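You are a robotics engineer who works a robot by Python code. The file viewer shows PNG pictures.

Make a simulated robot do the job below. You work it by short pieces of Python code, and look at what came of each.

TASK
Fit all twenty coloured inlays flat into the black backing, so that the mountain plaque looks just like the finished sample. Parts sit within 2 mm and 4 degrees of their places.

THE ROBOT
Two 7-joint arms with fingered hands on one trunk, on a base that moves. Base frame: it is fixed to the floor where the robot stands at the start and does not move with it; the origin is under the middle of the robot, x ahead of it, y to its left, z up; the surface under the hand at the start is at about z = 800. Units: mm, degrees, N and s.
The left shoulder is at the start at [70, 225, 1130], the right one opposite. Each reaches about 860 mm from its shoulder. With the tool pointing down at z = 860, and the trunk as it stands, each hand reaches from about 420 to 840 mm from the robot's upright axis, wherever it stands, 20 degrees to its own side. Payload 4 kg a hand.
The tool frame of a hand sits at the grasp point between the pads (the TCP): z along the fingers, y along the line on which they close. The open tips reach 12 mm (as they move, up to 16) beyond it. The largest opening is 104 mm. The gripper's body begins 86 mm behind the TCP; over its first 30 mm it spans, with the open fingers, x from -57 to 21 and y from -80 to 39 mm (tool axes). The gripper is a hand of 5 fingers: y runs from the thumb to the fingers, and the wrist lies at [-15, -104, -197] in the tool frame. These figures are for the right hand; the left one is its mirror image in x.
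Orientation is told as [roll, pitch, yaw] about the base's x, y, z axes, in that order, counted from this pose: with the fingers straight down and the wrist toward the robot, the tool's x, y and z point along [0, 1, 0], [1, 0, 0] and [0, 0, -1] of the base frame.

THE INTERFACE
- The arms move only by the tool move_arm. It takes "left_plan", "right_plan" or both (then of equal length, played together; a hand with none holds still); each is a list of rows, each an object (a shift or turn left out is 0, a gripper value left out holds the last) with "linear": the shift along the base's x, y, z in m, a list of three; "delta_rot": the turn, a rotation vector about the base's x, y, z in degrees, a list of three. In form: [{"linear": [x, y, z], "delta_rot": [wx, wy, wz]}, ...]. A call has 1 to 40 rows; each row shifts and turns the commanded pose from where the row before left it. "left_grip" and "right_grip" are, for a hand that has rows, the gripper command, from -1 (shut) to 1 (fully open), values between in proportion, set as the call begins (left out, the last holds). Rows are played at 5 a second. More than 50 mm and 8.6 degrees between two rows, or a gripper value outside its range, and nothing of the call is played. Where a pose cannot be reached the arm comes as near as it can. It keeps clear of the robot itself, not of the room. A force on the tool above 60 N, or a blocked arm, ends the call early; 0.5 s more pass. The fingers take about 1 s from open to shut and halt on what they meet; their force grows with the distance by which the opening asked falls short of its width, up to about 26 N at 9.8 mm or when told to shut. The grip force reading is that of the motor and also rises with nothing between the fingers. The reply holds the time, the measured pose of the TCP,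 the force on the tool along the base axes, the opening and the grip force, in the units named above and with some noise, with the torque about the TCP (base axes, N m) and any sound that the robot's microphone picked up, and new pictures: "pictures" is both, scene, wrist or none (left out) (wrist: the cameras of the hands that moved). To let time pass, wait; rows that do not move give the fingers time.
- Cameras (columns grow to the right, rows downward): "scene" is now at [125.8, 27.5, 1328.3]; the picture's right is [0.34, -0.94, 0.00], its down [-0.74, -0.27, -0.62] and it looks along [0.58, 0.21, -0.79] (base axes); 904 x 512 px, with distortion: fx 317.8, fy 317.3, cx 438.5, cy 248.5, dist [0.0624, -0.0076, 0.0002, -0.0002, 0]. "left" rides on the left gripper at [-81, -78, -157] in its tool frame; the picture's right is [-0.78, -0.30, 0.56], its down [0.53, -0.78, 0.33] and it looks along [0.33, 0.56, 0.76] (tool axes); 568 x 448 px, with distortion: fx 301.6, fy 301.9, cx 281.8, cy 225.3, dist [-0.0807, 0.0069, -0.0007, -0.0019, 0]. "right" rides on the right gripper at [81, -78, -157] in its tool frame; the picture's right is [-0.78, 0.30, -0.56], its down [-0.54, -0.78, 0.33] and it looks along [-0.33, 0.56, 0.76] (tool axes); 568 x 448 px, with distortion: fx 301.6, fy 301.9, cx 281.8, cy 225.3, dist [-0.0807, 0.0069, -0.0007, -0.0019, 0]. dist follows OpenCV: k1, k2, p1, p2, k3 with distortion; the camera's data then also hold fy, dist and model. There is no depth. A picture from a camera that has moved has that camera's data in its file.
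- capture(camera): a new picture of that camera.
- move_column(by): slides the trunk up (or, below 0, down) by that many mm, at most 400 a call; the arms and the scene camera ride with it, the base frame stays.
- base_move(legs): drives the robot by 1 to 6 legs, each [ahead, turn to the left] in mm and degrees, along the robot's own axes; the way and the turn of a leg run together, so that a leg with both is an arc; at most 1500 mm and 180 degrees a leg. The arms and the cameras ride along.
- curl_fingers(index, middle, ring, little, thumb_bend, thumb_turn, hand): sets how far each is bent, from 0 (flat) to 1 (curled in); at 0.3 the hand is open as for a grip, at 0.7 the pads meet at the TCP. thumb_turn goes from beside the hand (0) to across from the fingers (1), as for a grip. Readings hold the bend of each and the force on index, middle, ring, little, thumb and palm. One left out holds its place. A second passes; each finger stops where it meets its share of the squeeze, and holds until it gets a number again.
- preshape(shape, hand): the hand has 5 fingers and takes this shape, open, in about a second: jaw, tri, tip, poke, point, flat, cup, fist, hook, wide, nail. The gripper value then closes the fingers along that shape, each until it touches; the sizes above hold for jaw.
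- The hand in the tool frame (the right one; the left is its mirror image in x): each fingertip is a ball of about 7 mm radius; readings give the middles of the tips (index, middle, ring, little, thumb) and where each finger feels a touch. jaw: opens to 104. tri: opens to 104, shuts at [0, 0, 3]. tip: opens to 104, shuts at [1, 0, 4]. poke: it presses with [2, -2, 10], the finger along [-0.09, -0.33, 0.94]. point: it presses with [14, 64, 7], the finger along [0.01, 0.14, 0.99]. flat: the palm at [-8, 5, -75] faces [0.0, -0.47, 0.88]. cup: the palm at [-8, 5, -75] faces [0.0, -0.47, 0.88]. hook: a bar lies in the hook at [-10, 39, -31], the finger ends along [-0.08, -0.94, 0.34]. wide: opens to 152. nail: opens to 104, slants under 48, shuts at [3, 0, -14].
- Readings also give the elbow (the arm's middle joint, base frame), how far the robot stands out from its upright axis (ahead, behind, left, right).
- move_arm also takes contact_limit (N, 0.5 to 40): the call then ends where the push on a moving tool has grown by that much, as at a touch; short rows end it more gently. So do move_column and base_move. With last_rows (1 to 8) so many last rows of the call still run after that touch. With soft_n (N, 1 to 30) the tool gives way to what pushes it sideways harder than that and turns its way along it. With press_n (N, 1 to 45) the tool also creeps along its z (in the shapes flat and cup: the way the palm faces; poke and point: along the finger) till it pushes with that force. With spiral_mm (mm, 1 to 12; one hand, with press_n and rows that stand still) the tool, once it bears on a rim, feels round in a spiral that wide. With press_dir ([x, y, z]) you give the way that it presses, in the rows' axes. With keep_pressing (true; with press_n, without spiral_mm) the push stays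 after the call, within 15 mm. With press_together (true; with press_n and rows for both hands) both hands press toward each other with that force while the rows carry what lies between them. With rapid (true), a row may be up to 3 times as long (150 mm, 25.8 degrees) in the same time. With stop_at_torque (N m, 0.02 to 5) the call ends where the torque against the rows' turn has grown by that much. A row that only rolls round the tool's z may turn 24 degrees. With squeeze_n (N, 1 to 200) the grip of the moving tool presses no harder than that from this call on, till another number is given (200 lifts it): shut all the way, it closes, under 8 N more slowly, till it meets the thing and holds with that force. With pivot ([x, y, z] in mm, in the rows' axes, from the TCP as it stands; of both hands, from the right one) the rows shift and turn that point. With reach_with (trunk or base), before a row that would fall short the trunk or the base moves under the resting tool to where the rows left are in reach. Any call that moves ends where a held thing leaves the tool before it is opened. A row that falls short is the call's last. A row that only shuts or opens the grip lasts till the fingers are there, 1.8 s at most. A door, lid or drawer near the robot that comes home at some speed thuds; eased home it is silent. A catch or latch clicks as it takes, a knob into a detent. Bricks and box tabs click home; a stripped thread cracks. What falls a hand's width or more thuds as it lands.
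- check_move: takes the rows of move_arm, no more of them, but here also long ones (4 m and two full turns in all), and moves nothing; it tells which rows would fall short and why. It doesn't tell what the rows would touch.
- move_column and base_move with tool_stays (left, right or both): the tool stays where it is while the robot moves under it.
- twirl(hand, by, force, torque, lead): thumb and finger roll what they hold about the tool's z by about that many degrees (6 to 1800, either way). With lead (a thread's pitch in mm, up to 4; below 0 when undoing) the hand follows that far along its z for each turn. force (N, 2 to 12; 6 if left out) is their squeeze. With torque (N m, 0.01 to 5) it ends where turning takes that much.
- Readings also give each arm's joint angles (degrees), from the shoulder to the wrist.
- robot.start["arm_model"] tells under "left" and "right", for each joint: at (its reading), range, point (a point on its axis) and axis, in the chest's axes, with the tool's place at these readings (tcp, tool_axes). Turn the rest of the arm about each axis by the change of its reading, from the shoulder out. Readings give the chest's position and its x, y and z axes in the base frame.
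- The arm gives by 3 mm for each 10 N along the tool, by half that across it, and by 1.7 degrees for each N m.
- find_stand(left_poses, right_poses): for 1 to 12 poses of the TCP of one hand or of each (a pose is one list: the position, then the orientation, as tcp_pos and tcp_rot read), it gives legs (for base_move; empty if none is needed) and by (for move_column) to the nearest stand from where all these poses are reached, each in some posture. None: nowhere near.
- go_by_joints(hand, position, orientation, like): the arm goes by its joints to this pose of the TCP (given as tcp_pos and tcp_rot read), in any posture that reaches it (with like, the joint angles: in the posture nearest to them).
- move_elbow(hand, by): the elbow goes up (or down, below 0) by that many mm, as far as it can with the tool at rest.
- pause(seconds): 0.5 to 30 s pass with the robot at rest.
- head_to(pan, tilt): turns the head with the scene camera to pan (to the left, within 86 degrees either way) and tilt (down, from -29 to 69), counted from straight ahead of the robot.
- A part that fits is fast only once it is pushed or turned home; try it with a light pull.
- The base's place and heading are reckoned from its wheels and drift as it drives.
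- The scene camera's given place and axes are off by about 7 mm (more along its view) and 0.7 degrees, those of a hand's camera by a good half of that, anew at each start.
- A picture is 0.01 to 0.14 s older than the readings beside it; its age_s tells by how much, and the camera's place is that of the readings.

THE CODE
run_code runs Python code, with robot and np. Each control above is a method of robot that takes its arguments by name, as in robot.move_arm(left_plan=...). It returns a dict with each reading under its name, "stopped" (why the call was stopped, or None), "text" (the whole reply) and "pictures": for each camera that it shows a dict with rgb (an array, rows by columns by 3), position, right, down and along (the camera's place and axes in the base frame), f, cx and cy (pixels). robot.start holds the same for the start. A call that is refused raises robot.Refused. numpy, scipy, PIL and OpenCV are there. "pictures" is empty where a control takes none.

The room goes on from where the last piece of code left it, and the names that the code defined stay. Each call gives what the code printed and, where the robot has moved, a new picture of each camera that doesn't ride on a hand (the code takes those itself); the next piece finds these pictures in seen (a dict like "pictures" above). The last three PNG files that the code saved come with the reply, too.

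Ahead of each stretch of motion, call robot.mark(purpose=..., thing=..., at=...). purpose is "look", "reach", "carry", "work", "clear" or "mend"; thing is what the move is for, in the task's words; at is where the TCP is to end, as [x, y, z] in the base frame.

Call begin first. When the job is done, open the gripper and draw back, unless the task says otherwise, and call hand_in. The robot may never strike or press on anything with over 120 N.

Request:
begin()

```text
The code runs in /workdir/runs/start0.
t: 0.0
left_tcp_pos: [491.2, 362.3, 1079.5]
left_tcp_rot: [-0.1, -0.1, 0.0]
left_wrist_force: [0.3, -0.1, -0.5]
left_wrist_torque: [-0.01, 0.01, 0.0]
left_gripper_width: 103.9
left_finger_force: 0.1
left_shape: jaw
left_bend: [0.3, 0.3, 0.3, 0.3, 0.3, 0.97]
left_finger forces: [0.0, 0.0, 0.0, 0.0, 0.1, 0.1]
left_fingertips: [[-5.8, 58.3, 2.5], [10.7, 58.6, 4.6], [27.6, 59.2, 0.3], [43.2, 57.6, -18.5], [-0.2, -59.5, 2.5]]
left_joint angles: [53.3, 54.5, -8.8, 114.3, 61.5, -111.9, 26.7]
left_elbow: [235.7, 492.2, 1031.7]
right_tcp_pos: [502.4, -86.2, 1111.1]
right_tcp_rot: [0.0, -0.1, 0.1]
right_wrist_force: [0.9, -0.2, 0.0]
right_wrist_torque: [0.01, -0.03, 0.01]
right_gripper_width: 103.3
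right_finger_force: 0.1
right_shape: jaw
right_bend: [0.3, 0.3, 0.3, 0.3, 0.3, 0.97]
right_finger forces: [0.0, 0.1, 0.1, 0.1, 0.2, 0.0]
right_fingertips: [[5.5, 58.1, 2.7], [-11.3, 59.3, 3.7], [-27.8, 59.1, -0.3], [-43.4, 57.8, -18.6], [0.6, -58.8, 2.1]]
right_joint angles: [97.5, 31.2, -64.9, 111.8, -110.8, 106.6, -108.0]
right_elbow: [358.0, -380.1, 1176.7]
trunk travel left (down, up): [-625.0, 315.0]
robot x, y, heading: [3.0, 0.1, 0.3]
stands out: [578.0, 270.0, 572.0, 453.0]
chest position: [0.8, 0.1, 1130.1]
chest axes: [[1.0, 0.0, -0.0002], [0.0, 1.0, -0.0001], [0.0002, 0.0001, 1.0]]
head pan, tilt: [19.9, 51.8]
at 0 s; pictures: scene
```

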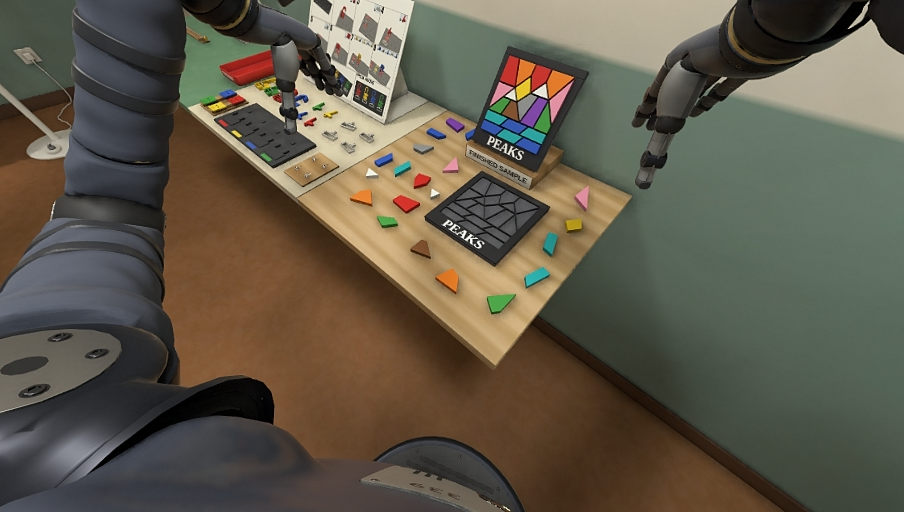

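```python
import os, cv2, json
from PIL import Image
print(os.getcwd())
print(robot.start.keys())
for k,v in robot.start.items():
    if k not in('pictures','text'): print(k, v)
P={}
for c in ['scene','left','right']:
    r=robot.capture(camera=c)
    p=r['pictures'][c]; P[c]=p
    print(c,{k:v for k,v in p.items() if k!='rgb'})
    im=Image.fromarray(p['rgb'])
    if c=='scene': im=im.crop((330,30,650,380)).resize((1280,1400),Image.LANCZOS)
    else: im=im.resize((1136,896),Image.LANCZOS)
    im.save(c+'.png')
```

```text
/workdir/runs/start0
dict_keys(['stopped', 'text', 't', 'left_tcp_pos', 'left_tcp_rot', 'left_wrist_force', 'left_wrist_torque', 'left_gripper_width', 'left_finger_force', 'left_shape', 'left_bend', 'left_finger forces', 'left_fingertips', 'left_joint angles', 'left_elbow', 'right_tcp_pos', 'right_tcp_rot', 'right_wrist_force', 'right_wrist_torque', 'right_gripper_width', 'right_finger_force', 'right_shape', 'right_bend', 'right_finger forces', 'right_fingertips', 'right_joint angles', 'right_elbow', 'trunk travel left (down, up)', 'robot x, y, heading', 'stands out', 'chest position', 'chest axes', 'head pan, tilt', 'pictures', 'arm_model'])
stopped None
t 0.0
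left_tcp_pos [491.2, 362.3, 1079.5]
left_tcp_rot [-0.1, -0.1, 0.0]
left_wrist_force [0.3, -0.1, -0.5]
left_wrist_torque [-0.01, 0.01, 0.0]
left_gripper_width 103.9
left_finger_force 0.1
left_shape jaw
left_bend [0.3, 0.3, 0.3, 0.3, 0.3, 0.97]
left_finger forces [0.0, 0.0, 0.0, 0.0, 0.1, 0.1]
left_fingertips [[-5.8, 58.3, 2.5], [10.7, 58.6, 4.6], [27.6, 59.2, 0.3], [43.2, 57.6, -18.5], [-0.2, -59.5, 2.5]]
left_joint angles [53.3, 54.5, -8.8, 114.3, 61.5, -111.9, 26.7]
left_elbow [235.7, 492.2, 1031.7]
right_tcp_pos [502.4, -86.2, 1111.1]
right_tcp_rot [0.0, -0.1, 0.1]
right_wrist_force [0.9, -0.2, 0.0]
right_wrist_torque [0.01, -0.03, 0.01]
right_gripper_width 103.3
right_finger_force 0.1
right_shape jaw
right_bend [0.3, 0.3, 0.3, 0.3, 0.3, 0.97]
right_finger forces [0.0, 0.1, 0.1, 0.1, 0.2, 0.0]
right_fingertips [[5.5, 58.1, 2.7], [-11.3, 59.3, 3.7], [-27.8, 59.1, -0.3], [-43.4, 57.8, -18.6], [0.6, -58.8, 2.1]]
right_joint angles [97.5, 31.2, -64.9, 111.8, -110.8, 106.6, -108.0]
right_elbow [358.0, -380.1, 1176.7]
trunk travel left (down, up) [-625.0, 315.0]
robot x, y, heading [3.0, 0.1, 0.3]
stands out [578.0, 270.0, 572.0, 453.0]
chest position [0.8, 0.1, 1130.1]
chest axes [[1.0, 0.0, -0.0002], [0.0, 1.0, -0.0001], [0.0002, 0.0001, 1.0]]
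head pan, tilt [19.9, 51.8]
arm_model {'left': {'at': [53.31, 54.54, -8.85, 114.31, 61.52, -111.91, 26.72], 'range': [[-66.0, 170.0], [-23.0, 147.0], [-147.0, 147.0], [2.0, 144.0], [-164.0, 164.0], [-115.0, 115.0], [-172.0, 172.0]], 'point': [[69.8, 154.9, 0.1], [69.8, 224.9, 0.1], [115.9, 305.5, -34.2], [237.2, 491.9, -99.9], [294.8, 464.7, -21.3], [387.1, 376.8, 146.7], [420.1, 376.8, 102.7]], 'axis': [[0.0, -1.0, -0.0001], [0.5973, -0.0001, 0.802], [-0.4653, -0.8145, 0.3465], [0.5536, -0.5732, -0.6041], [-0.4378, 0.4167, -0.7967], [-0.3588, -0.8935, -0.2702], [-0.6015, -0.0001, 0.7989]], 'slides': [False, False, False, False, False, False, False], 'tcp': [491.4, 361.8, -50.6], 'tool_axes': [[-0.0005, 1.0, -0.0002], [1.0, 0.0005, -0.0004], [-0.0004, -0.0002, -1.0]]}, 'right': {'at': [97.48, 31.15, -64.91, 111.84, -110.78, 106.56, -107.96], 'range': [[-66.0, 170.0], [-23.0, 147.0], [-147.0, 147.0], [2.0, 144.0], [-164.0, 164.0], [-115.0, 115.0], [-172.0, 172.0]], 'point': [[69.8, -155.1, 0.1], [69.8, -225.1, 0.1], [153.8, -276.3, 11.1], [358.0, -380.3, 46.5], [383.2, -293.7, 92.4], [396.7, -101.5, 177.8], [429.8, -101.5, 133.9]], 'axis': [[0.0, -1.0, -0.0001], [0.1304, 0.0001, -0.9915], [0.8485, -0.5173, 0.1115], [-0.3355, -0.3629, 0.8693], [0.0642, 0.9118, 0.4055], [-0.7597, 0.3082, -0.5726], [0.602, 0.0001, -0.7985]], 'slides': [False, False, False, False, False, False, False], 'tcp': [501.2, -86.5, -19.4], 'tool_axes': [[-0.0002, 1.0, 0.0], [1.0, 0.0002, 0.0002], [0.0002, 0.0, -1.0]]}}
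scene {'position': array([ 125.8,   27.5, 1328.3]), 'right': array([ 0.3405, -0.9402,  0.    ]), 'down': array([-0.7385, -0.2675, -0.6189]), 'along': array([ 0.5819,  0.2107, -0.7855]), 'f': 317.8, 'cx': 438.5, 'cy': 248.5, 'fy': 317.3, 'dist': array([ 0.0624, -0.0076,  0.0002, -0.0002,  0.    ]), 'model': 'radial', 'age_s': 0.037}
left {'position': array([ 415.1,  282.5, 1235.4]), 'right': array([-0.296 , -0.7759, -0.5571]), 'down': array([-0.7772,  0.5347, -0.3318]), 'along': array([ 0.5553,  0.3347, -0.7613]), 'f': 301.6, 'cx': 281.8, 'cy': 225.3, 'fy': 301.9, 'dist': array([-0.0807,  0.0069, -0.0007, -0.0019,  0.    ]), 'model': 'radial', 'age_s': 0.022}
right {'position': array([ 423.9,   -4.9, 1266.6]), 'right': array([ 0.2974, -0.7757,  0.5566]), 'down': array([-0.7763, -0.5358, -0.3321]), 'along': array([ 0.5558, -0.3334, -0.7615]), 'f': 301.6, 'cx': 281.8, 'cy': 225.3, 'fy': 301.9, 'dist': array([-0.0807,  0.0069, -0.0007, -0.0019,  0.    ]), 'model': 'radial', 'age_s': 0.03}
at 0 s; pictures: scene.png, left.png, right.png
```

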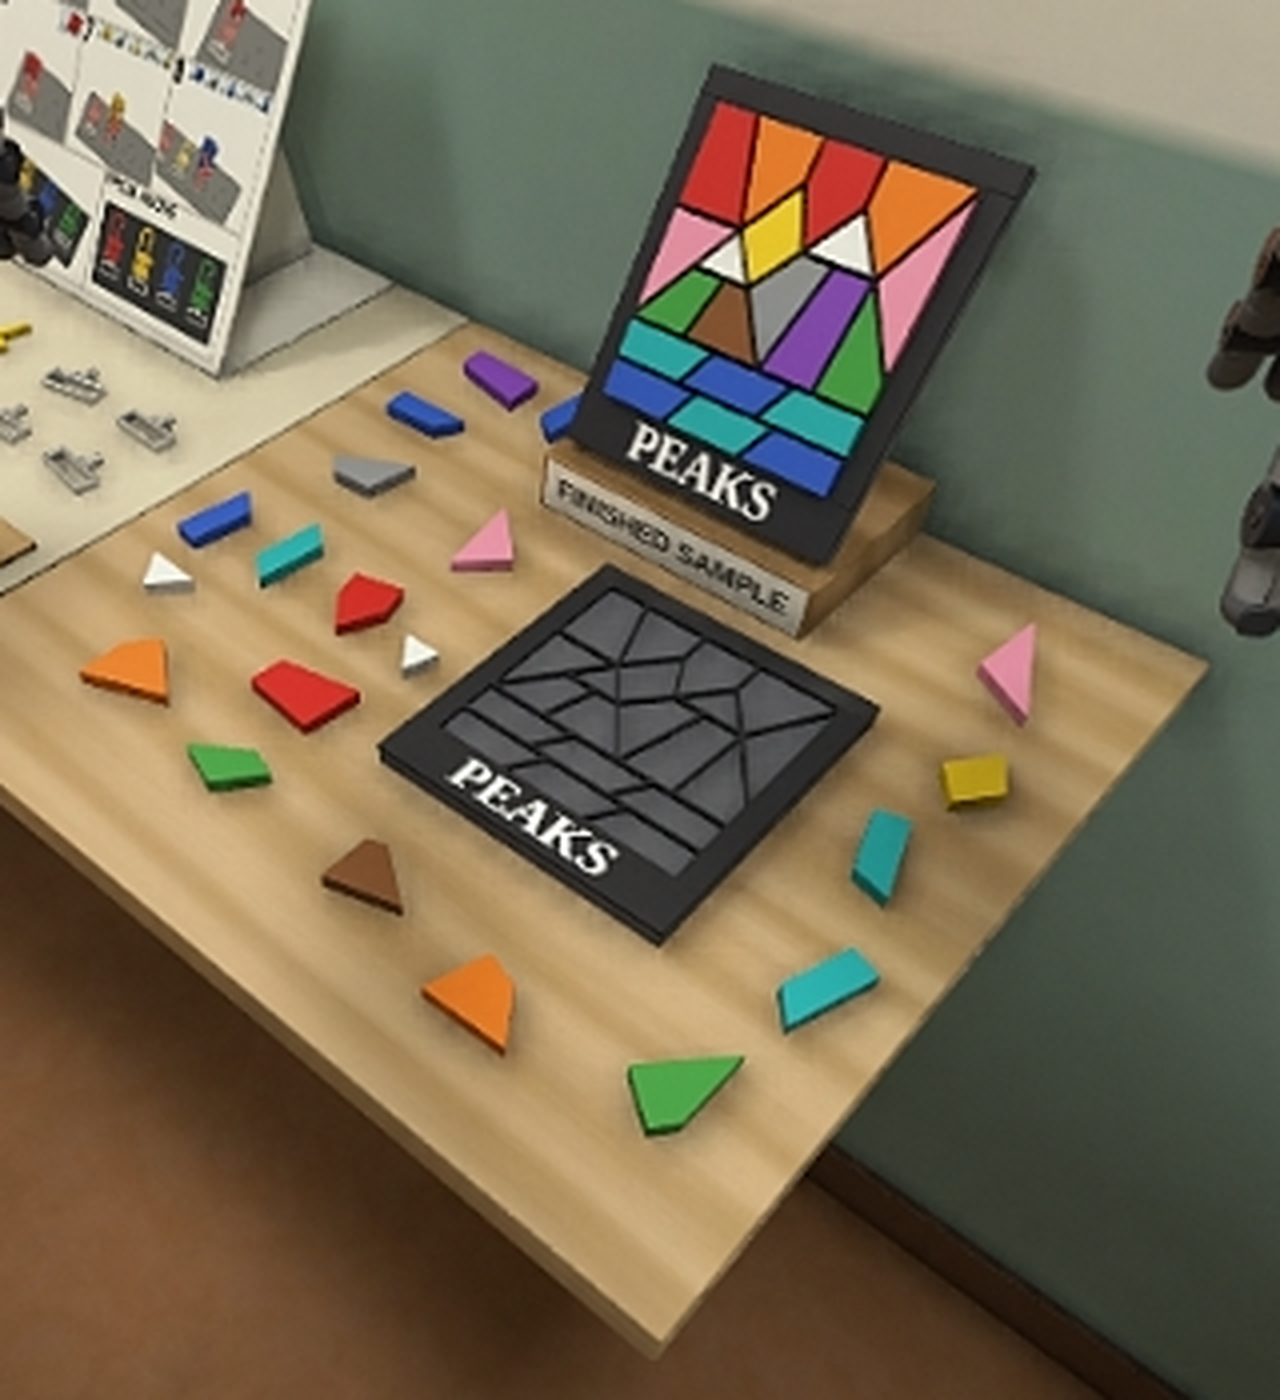

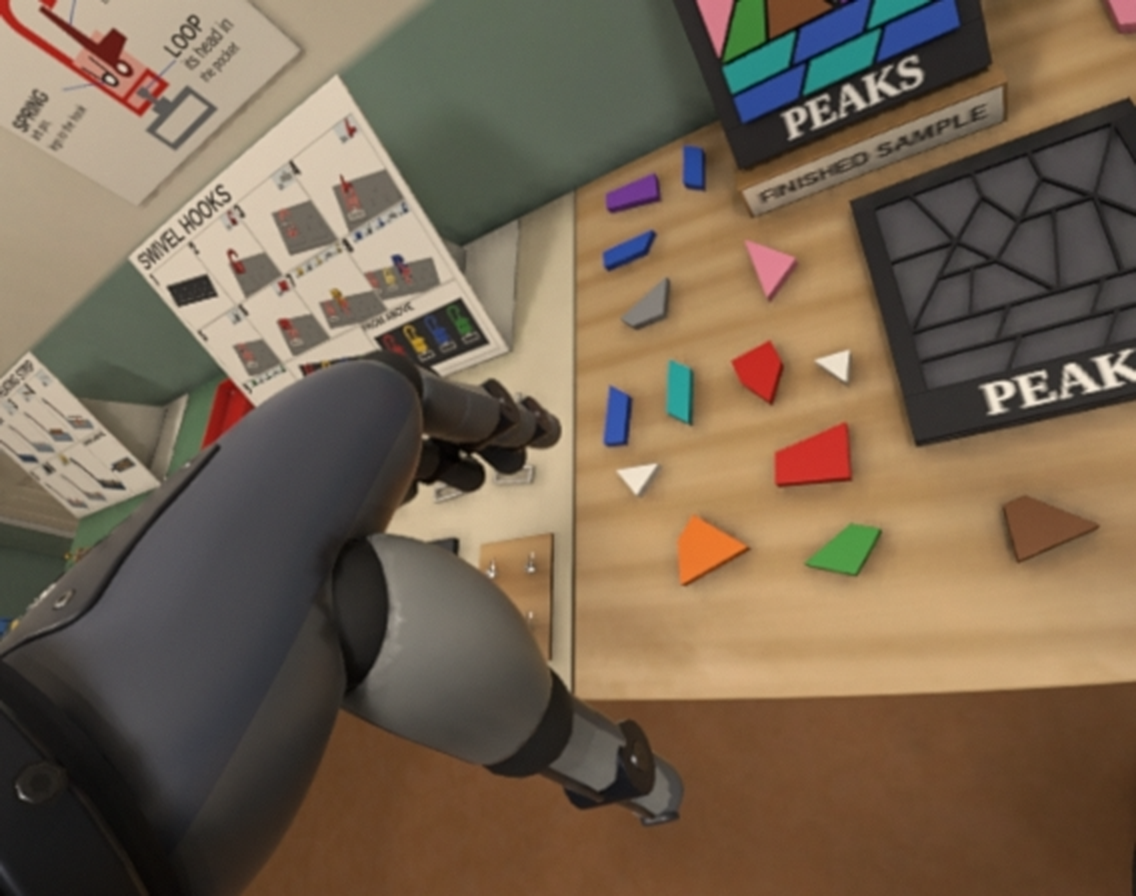

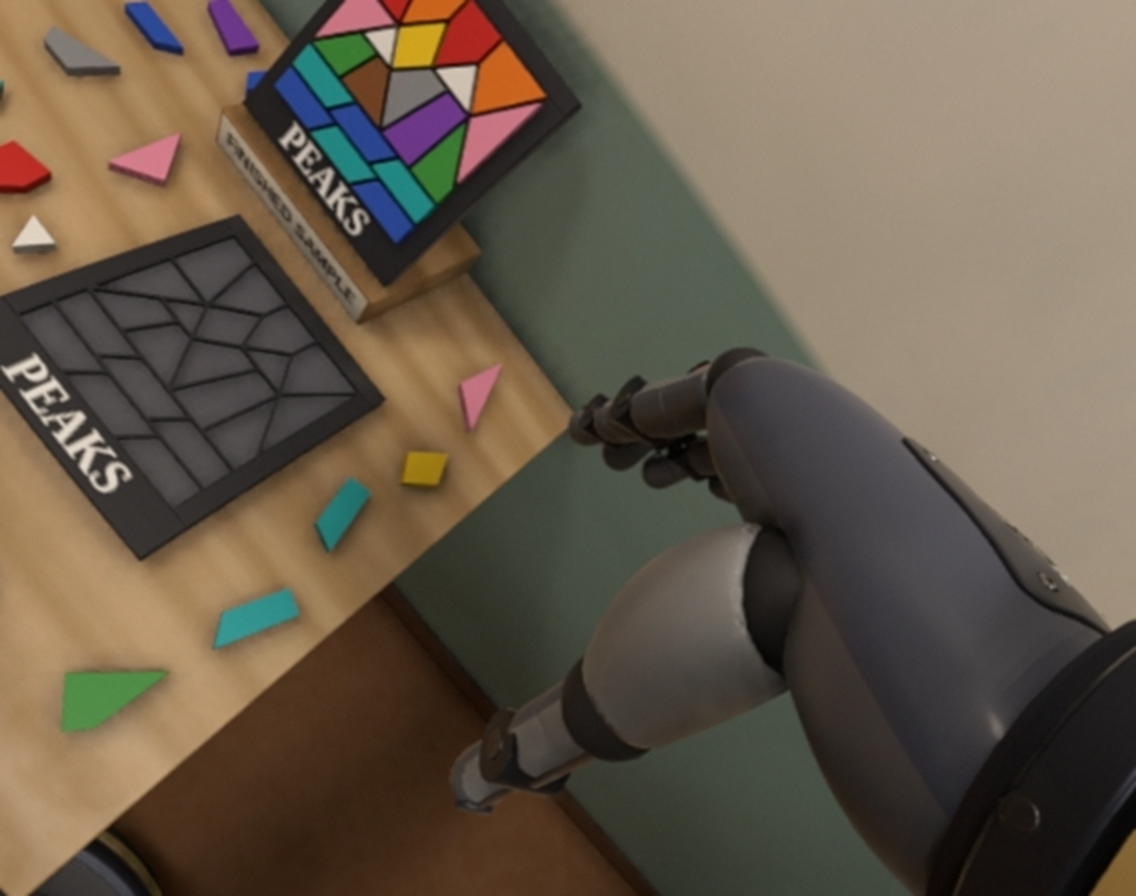

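```python
lib = r'''
import numpy as np, cv2
from PIL import Image, ImageDraw
from scipy.spatial.transform import Rotation as Rot
def Kof(p): return np.array([[p['f'],0,p['cx']],[0,p['fy'],p['cy']],[0,0,1.]])
def Rof(p):
    R=np.array([p['right'],p['down'],p['along']],float)
    u,s,vt=np.linalg.svd(R); return u@vt
def proj(p,X):
    X=np.asarray(X,float); sh=X.shape[:-1]
    Y=(X.reshape(-1,3)-p['position'])@Rof(p).T
    z=np.maximum(Y[:,2],1e-6)
    x=Y[:,0]/z; y=Y[:,1]/z
    k1,k2,p1,p2,k3=p['dist']; r2=x*x+y*y
    d=1+k1*r2+k2*r2*r2+k3*r2**3
    u=x*d+2*p1*x*y+p2*(r2+2*x*x); v=y*d+p1*(r2+2*y*y)+2*p2*x*y
    out=np.stack([p['f']*u+p['cx'],p['fy']*v+p['cy']],-1)
    out[(r2>4.5)|(Y[:,2]<1)]=-1e4
    return out.reshape(sh+(2,))
def ray(p,uv):
    uv=np.asarray(uv,float).reshape(-1,1,2)
    n=cv2.undistortPointsIter(uv,Kof(p),np.array(p['dist'],float),None,None,(cv2.TERM_CRITERIA_COUNT|cv2.TERM_CRITERIA_EPS,50,1e-10)).reshape(-1,2)
    d=np.c_[n,np.ones(len(n))]@Rof(p)
    return d/np.linalg.norm(d,axis=1)[:,None]
def onz(p,uv,z):
    d=ray(p,uv); t=(z-p['position'][2])/d[:,2]
    return p['position']+d*t[:,None]
def ortho(p,z,x0,x1,y0,y1,s=2,img=None):
    # picture: up = +x, left = +y
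    xs=x1-(np.arange(int(round((x1-x0)*s)))+.5)/s; ys=y1-(np.arange(int(round((y1-y0)*s)))+.5)/s
    Y,X=np.meshgrid(ys,xs)
    uv=proj(p,np.stack([X,Y,np.full_like(X,z)],-1)).astype(np.float32)
    return cv2.remap(p['rgb'] if img is None else img,uv[...,0],uv[...,1],cv2.INTER_CUBIC)
def grid(im,x0,x1,y0,y1,s,step=50):
    im=Image.fromarray(im); d=ImageDraw.Draw(im)
    for x in range(int(np.ceil(x0/step))*step,int(x1)+1,step):
        d.line([(0,(x1-x)*s),(12,(x1-x)*s)],fill=(255,255,0)); d.text((14,(x1-x)*s-5),str(x),fill=(255,255,0))
        for y in range(int(np.ceil(y0/step))*step,int(y1)+1,step):
            u,v=(y1-y)*s,(x1-x)*s
            d.line([(u-3,v),(u+3,v)],fill=(255,255,0)); d.line([(u,v-3),(u,v+3)],fill=(255,255,0))
    for y in range(int(np.ceil(y0/step))*step,int(y1)+1,step):
        d.text(((y1-y)*s-8,2),str(y),fill=(255,255,0))
    return im
'''
open('lib.py','w').write(lib); exec(lib)
import pickle
# average a few stills for less grain
def avgcap(c,n=6):
    ps=[robot.capture(camera=c)['pictures'][c] for i in range(n)]
    p=dict(ps[-1]); p['rgb']=np.clip(np.mean([q['rgb'].astype(float) for q in ps],0)+.5,0,255).astype(np.uint8)
    for k in ['position','right','down','along']: p[k]=np.mean([q[k] for q in ps],0)
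    return p
P0={c:avgcap(c) for c in ['scene','left','right']}
pickle.dump(P0,open('P0.pkl','wb'))
for c in P0:
    grid(ortho(P0[c],800,300,900,-250,500,2),300,900,-250,500,2).save('o_'+c+'.png')
print(robot.capture(camera='scene')['t'])
```

```text
Traceback (most recent call last):
  File "code2", line 58, in <module>
    print(robot.capture(camera='scene')['t'])
          ~~~~~~~~~~~~~~~~~~~~~~~~~~~~~^^^^^
KeyError: 't'
at 0 s; pictures: o_scene.png, o_left.png, o_right.png
```

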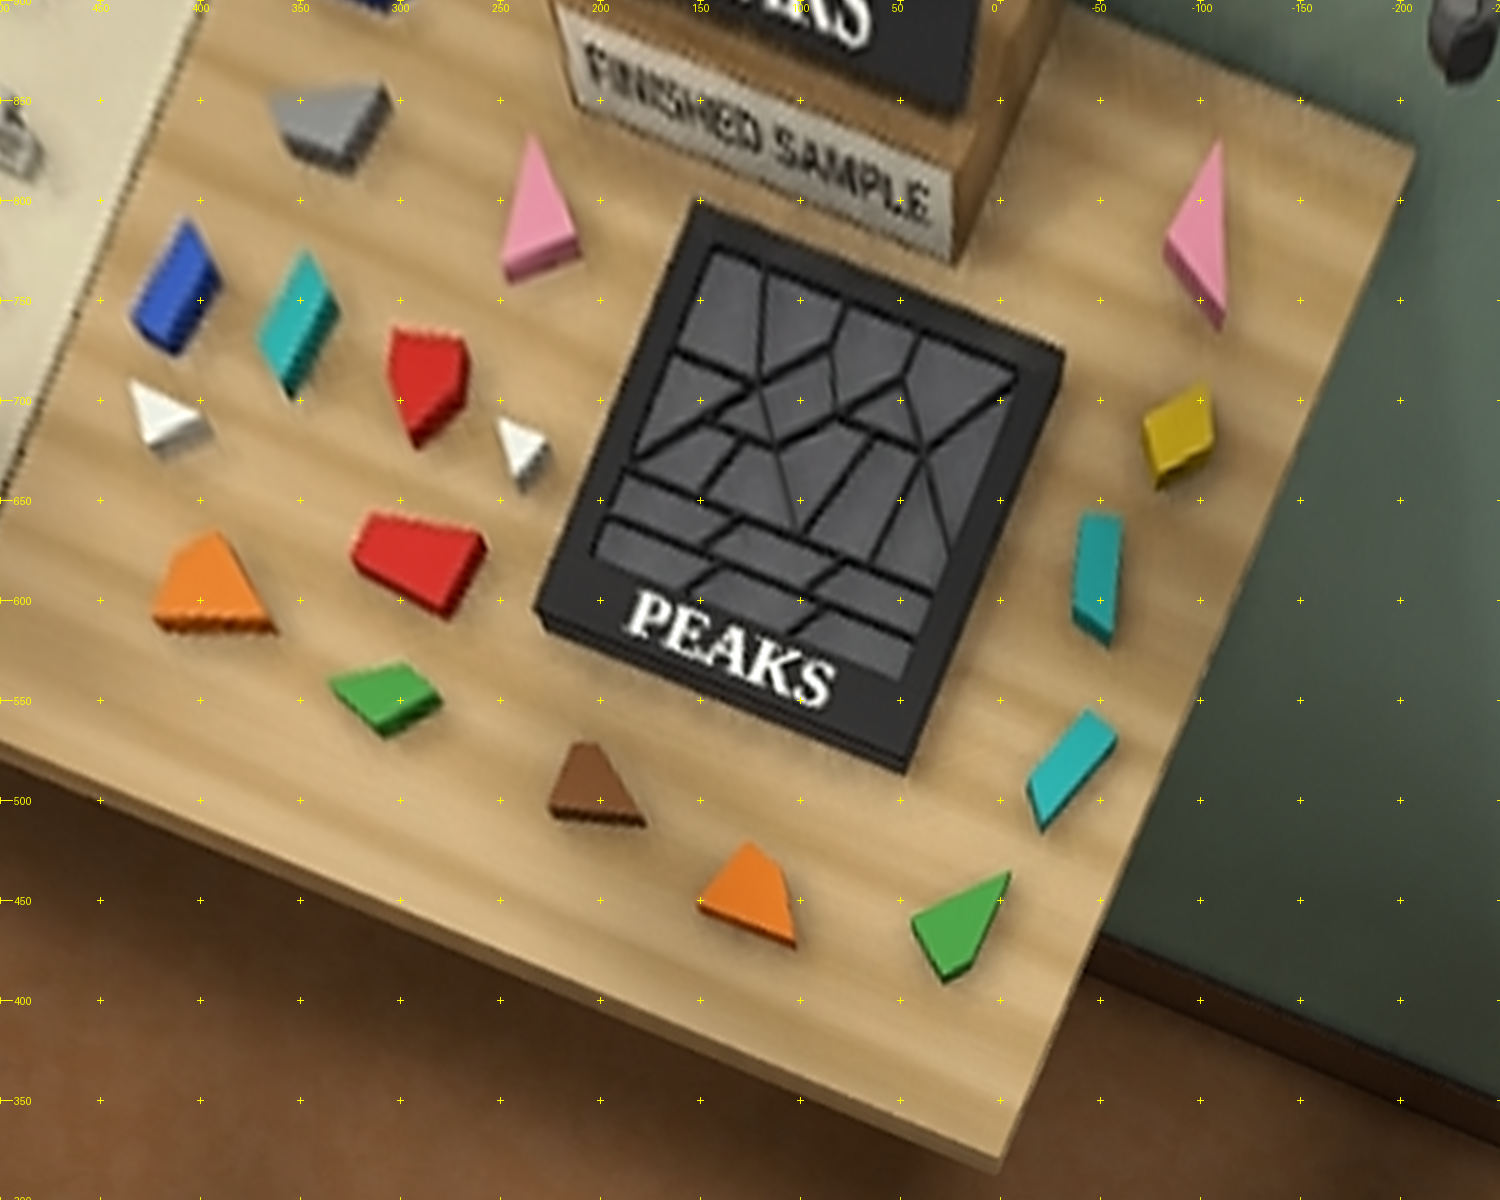

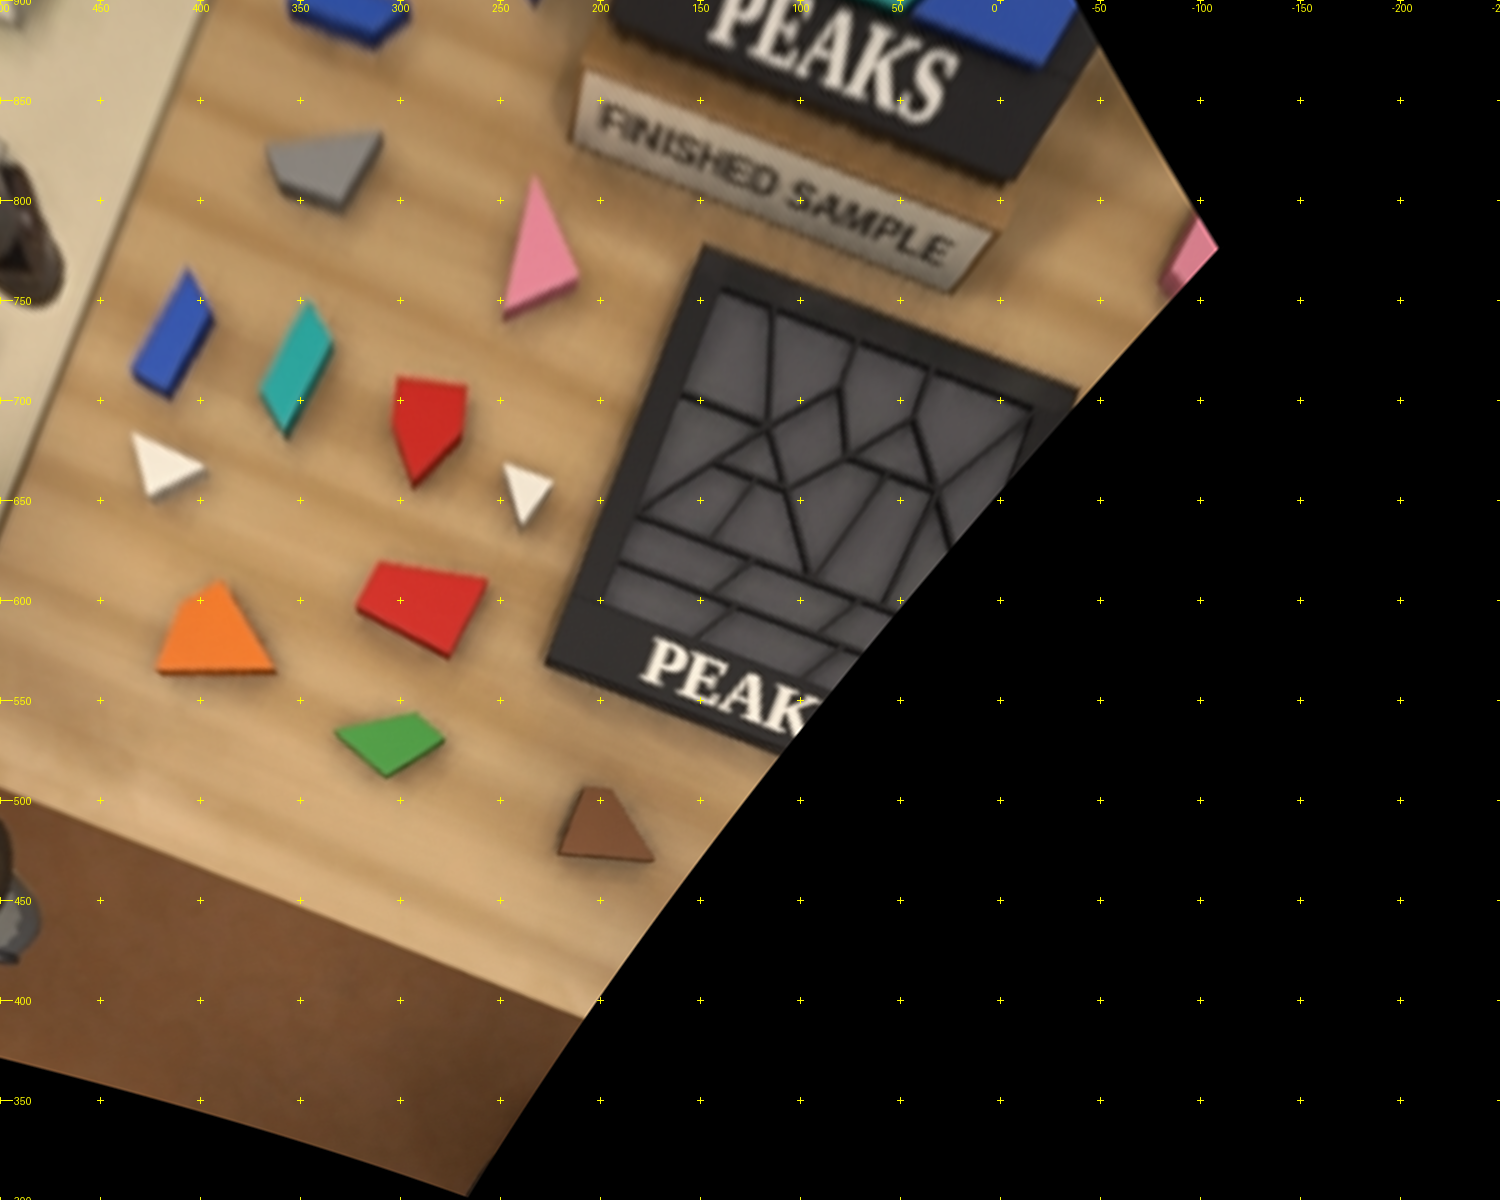

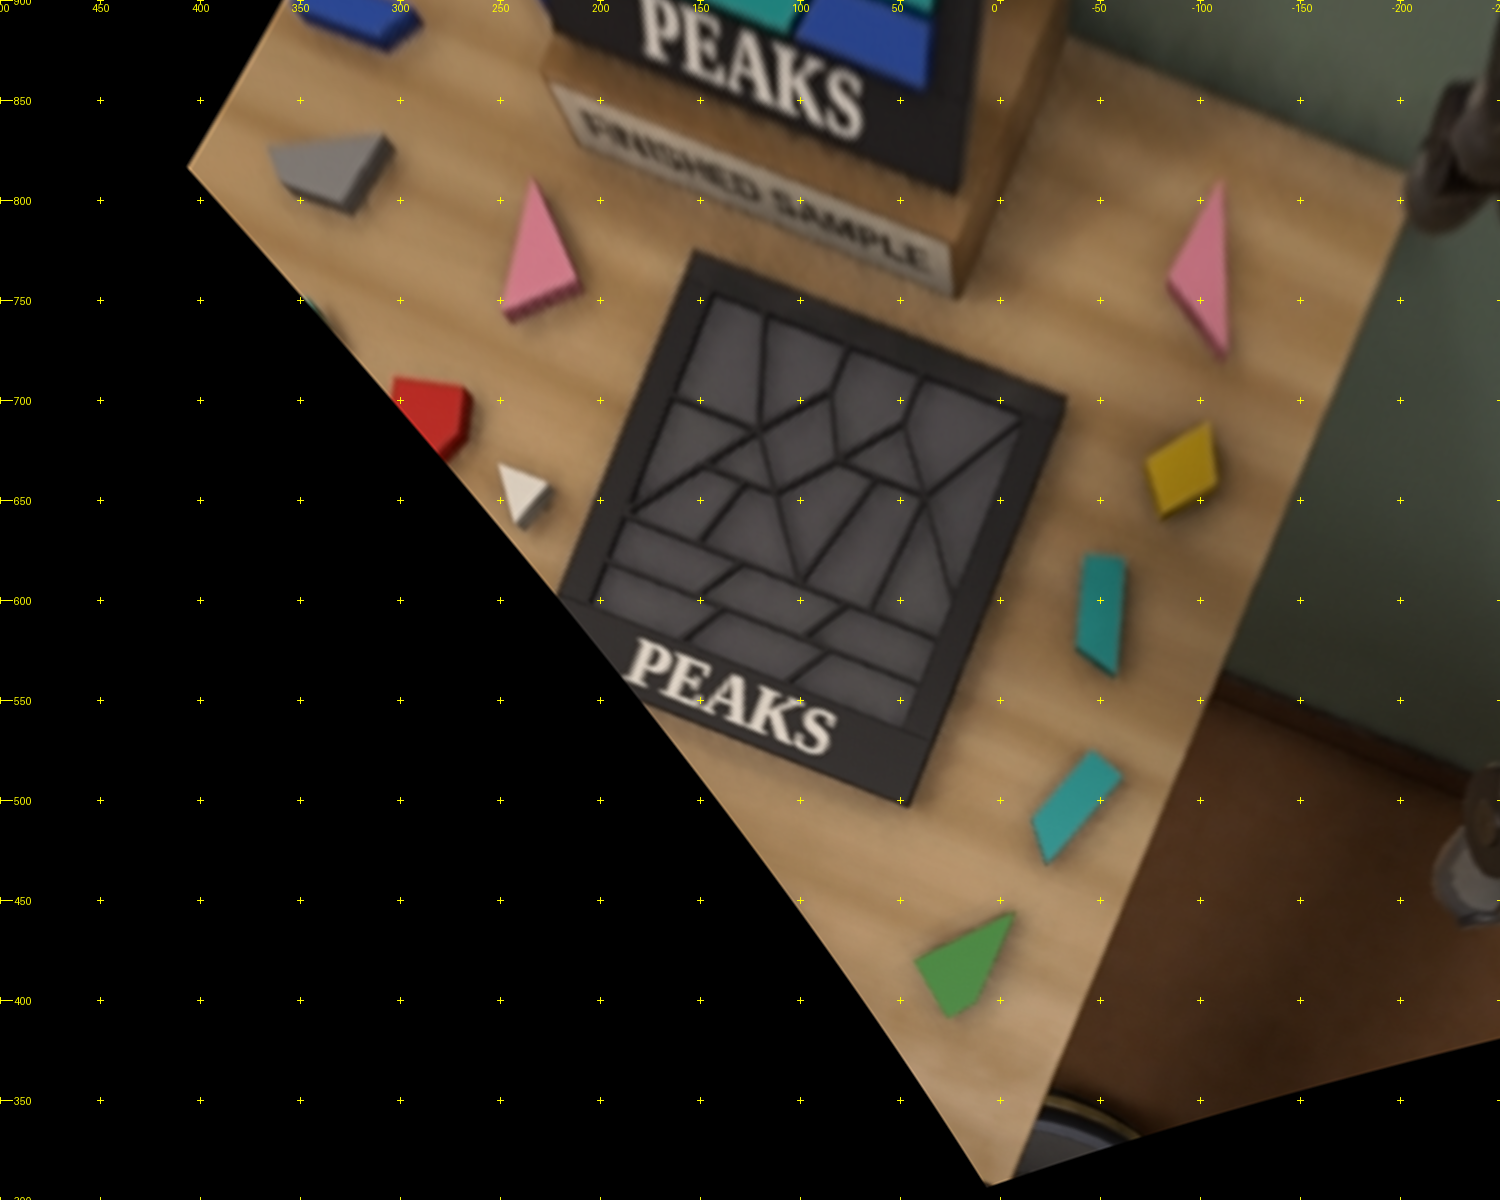

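```python
lib2 = r'''
from scipy.optimize import least_squares
AM=robot.start['arm_model']
R0=np.array([[0,1,0],[1,0,0],[0,0,-1.]]).T
def Rtool(rpy): return Rot.from_euler('xyz',rpy,degrees=True).as_matrix()@R0
def rpy_of(R): return Rot.from_matrix(R@R0.T).as_euler('xyz',degrees=True)
def _rod(a,t):
    K=np.array([[0,-a[2],a[1]],[a[2],0,-a[0]],[-a[1],a[0],0]]); return np.eye(3)+np.sin(t)*K+(1-np.cos(t))*K@K
_A={h:(np.array(AM[h]['at']),np.array(AM[h]['point']),np.array(AM[h]['axis'])/np.linalg.norm(AM[h]['axis'],axis=1)[:,None],np.array(AM[h]['tcp']),np.array(AM[h]['tool_axes']).T,np.array(AM[h]['range'])) for h in AM}
def fk(h,q):
    at,pt,ax,tcp,TR,rg=_A[h]
    R=np.eye(3); t=np.zeros(3); P=[];A=[]
    for i in range(7):
        p=R@pt[i]+t; a=R@ax[i]; P.append(p);A.append(a)
        Ri=_rod(a,np.radians(q[i]-at[i])); R=Ri@R; t=Ri@(t-p)+p
    return R@tcp+t,R@TR,np.array(P),np.array(A)
def ik(h,pos,R,q0,it=60,margin=3):
    rg=_A[h][5]; q=np.array(q0,float); lo=rg[:,0]+margin; hi=rg[:,1]-margin
    for k in range(it):
        p,Rc,P,A=fk(h,q)
        e=np.r_[pos-p,200*Rot.from_matrix(R@Rc.T).as_rotvec()]
        if np.linalg.norm(e)<0.3: return q,0.
        J=np.r_[np.cross(A,p-P).T,200*A.T]
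        n=np.linalg.norm(e); es=e*min(1,80/n)
        free=np.ones(7,bool)
        for _ in range(3):
            Jf=J*free; dq=np.degrees(Jf.T@np.linalg.solve(Jf@Jf.T+25*np.eye(6),es))
            bad=((q<=lo+1e-6)&(dq<0))|((q>=hi-1e-6)&(dq>0))
            if not bad.any(): break
            free&=~bad
        q=np.clip(q+dq,lo,hi)
    return q,np.linalg.norm(e)
'''
open('lib2.py','w').write(lib2); exec(lib2)
import time
def yawrange(h,pos):
    q0=np.array(AM[h]['at']); p0=np.array(AM[h]['tcp'])
    q=q0.copy()
    y0=0
    for s in np.linspace(0,1,8)[1:]:
        q,e=ik(h,p0+(np.array(pos)-p0)*s,Rtool([0,0,0]),q)
    out=[]
    if e>1: return None
    for sg in(-1,1):
        qq=q.copy(); last=0
        for y in range(10,300,10):
            qq,e=ik(h,np.array(pos,float),Rtool([0,0,sg*y]),qq,it=30)
            if e>1: break
            last=sg*y
        out.append(last)
    return out
t=time.time()
for dz in(-330,-230):
  for h in ['left','right']:
    print(h,dz)
    for x in (420,500,580,660,780):
        print(x,[yawrange(h,[x,y,dz]) for y in (250,100,0,-100,-250)])
print(time.time()-t)
```

```text
left -330
420 [[-230, 80], [-250, 50], [-250, 40], [-230, 70], None]
500 [[-210, 90], [-230, 60], [-230, 40], [-160, 30], None]
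580 [[-180, 110], [-170, 70], [-140, 60], [-120, 50], None]
660 [[-90, 110], [-100, 90], [-90, 60], [-80, 30], None]
780 [[-20, 40], [-20, 20], None, None, None]
right -330
420 [None, [-90, 100], [-290, 80], [-290, 70], [-290, 40]]
500 [None, [-70, 70], [-290, 60], [-290, 60], [-290, 40]]
580 [None, [-50, 50], [-100, 50], [-160, 50], [-290, 30]]
660 [None, [-30, 40], [-60, 40], [-90, 30], [-110, 20]]
780 [None, None, None, [-20, 10], [-40, 0]]
left -230
420 [[-230, 0], [-250, 70], [-250, 90], [-240, 70], None]
500 [[-210, 120], [-230, 110], [-230, 110], [-180, 70], None]
580 [[-180, 140], [-190, 130], [-150, 110], [-130, 60], None]
660 [[-100, 120], [-110, 100], [-100, 70], [-80, 30], None]
780 [[-30, 50], [-40, 30], [-20, 0], None, None]
right -230
420 [None, [-90, 80], [-280, 70], [-280, 60], [0, 40]]
500 [None, [-70, 70], [-290, 60], [-290, 50], [-290, 30]]
580 [None, [-60, 50], [-110, 50], [-290, 40], [-290, 30]]
660 [None, [-30, 40], [-70, 40], [-100, 30], [-120, 20]]
780 [None, None, [0, 10], [-30, 10], [-50, 0]]
13.408185720443726
at 0 s; pictures: none, as the robot has not moved
```

```python
def rect(p,quad,W,H,s=5,m=8):
    # quad: TL,TR,BR,BL pixels
    n=cv2.undistortPoints(np.array(quad,float).reshape(-1,1,2),Kof(p),np.array(p['dist'])).reshape(-1,2)
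    Hm=cv2.getPerspectiveTransform(np.float32([[0,0],[W,0],[W,H],[0,H]]),np.float32(n))
    a,b=np.meshgrid((np.arange(int((W+2*m)*s))+.5)/s-m,(np.arange(int((H+2*m)*s))+.5)/s-m)
    q=np.stack([a,b,np.ones_like(a)],-1)@Hm.T
    X=(q/q[...,2:]*100)@Rof(p)+p['position']
    uv=proj(p,X).astype(np.float32)
    return cv2.remap(p['rgb'],uv[...,0],uv[...,1],cv2.INTER_CUBIC)
c4=lambda u,v:(330+u/4-.375,30+v/4-.375)
im=rect(P0['scene'],[c4(712,66),c4(1035,168),c4(828,563),c4(572,437)],195,216)
Image.fromarray(im).save('a.png')
c2=lambda u,v:(u/2-.25,v/2-.25)
q=[c2(238,215),c2(385,399),c2(141,560)]
X=onz(P0['right'],q,808); print(X, np.linalg.norm(X[0]-X[1]),np.linalg.norm(X[2]-X[1]))
bl=proj(P0['right'],X[0]+X[2]-X[1])
im=rect(P0['right'],q+[bl],195,216)
Image.fromarray(np.clip(im*2.0,0,255).astype(np.uint8)).save('b.png')
Image.fromarray(P0['right']['rgb']).crop((100,0,300,170)).resize((1200,1020),Image.BICUBIC).save('c.png')
```

```text
[[767.85036473 149.97191459 808.        ]
 [696.5167021  -33.04994211 808.        ]
 [495.55478464  44.37385297 808.        ]] 196.43190029610184 215.36047992070158
at 0 s; pictures: a.png, b.png, c.png
```

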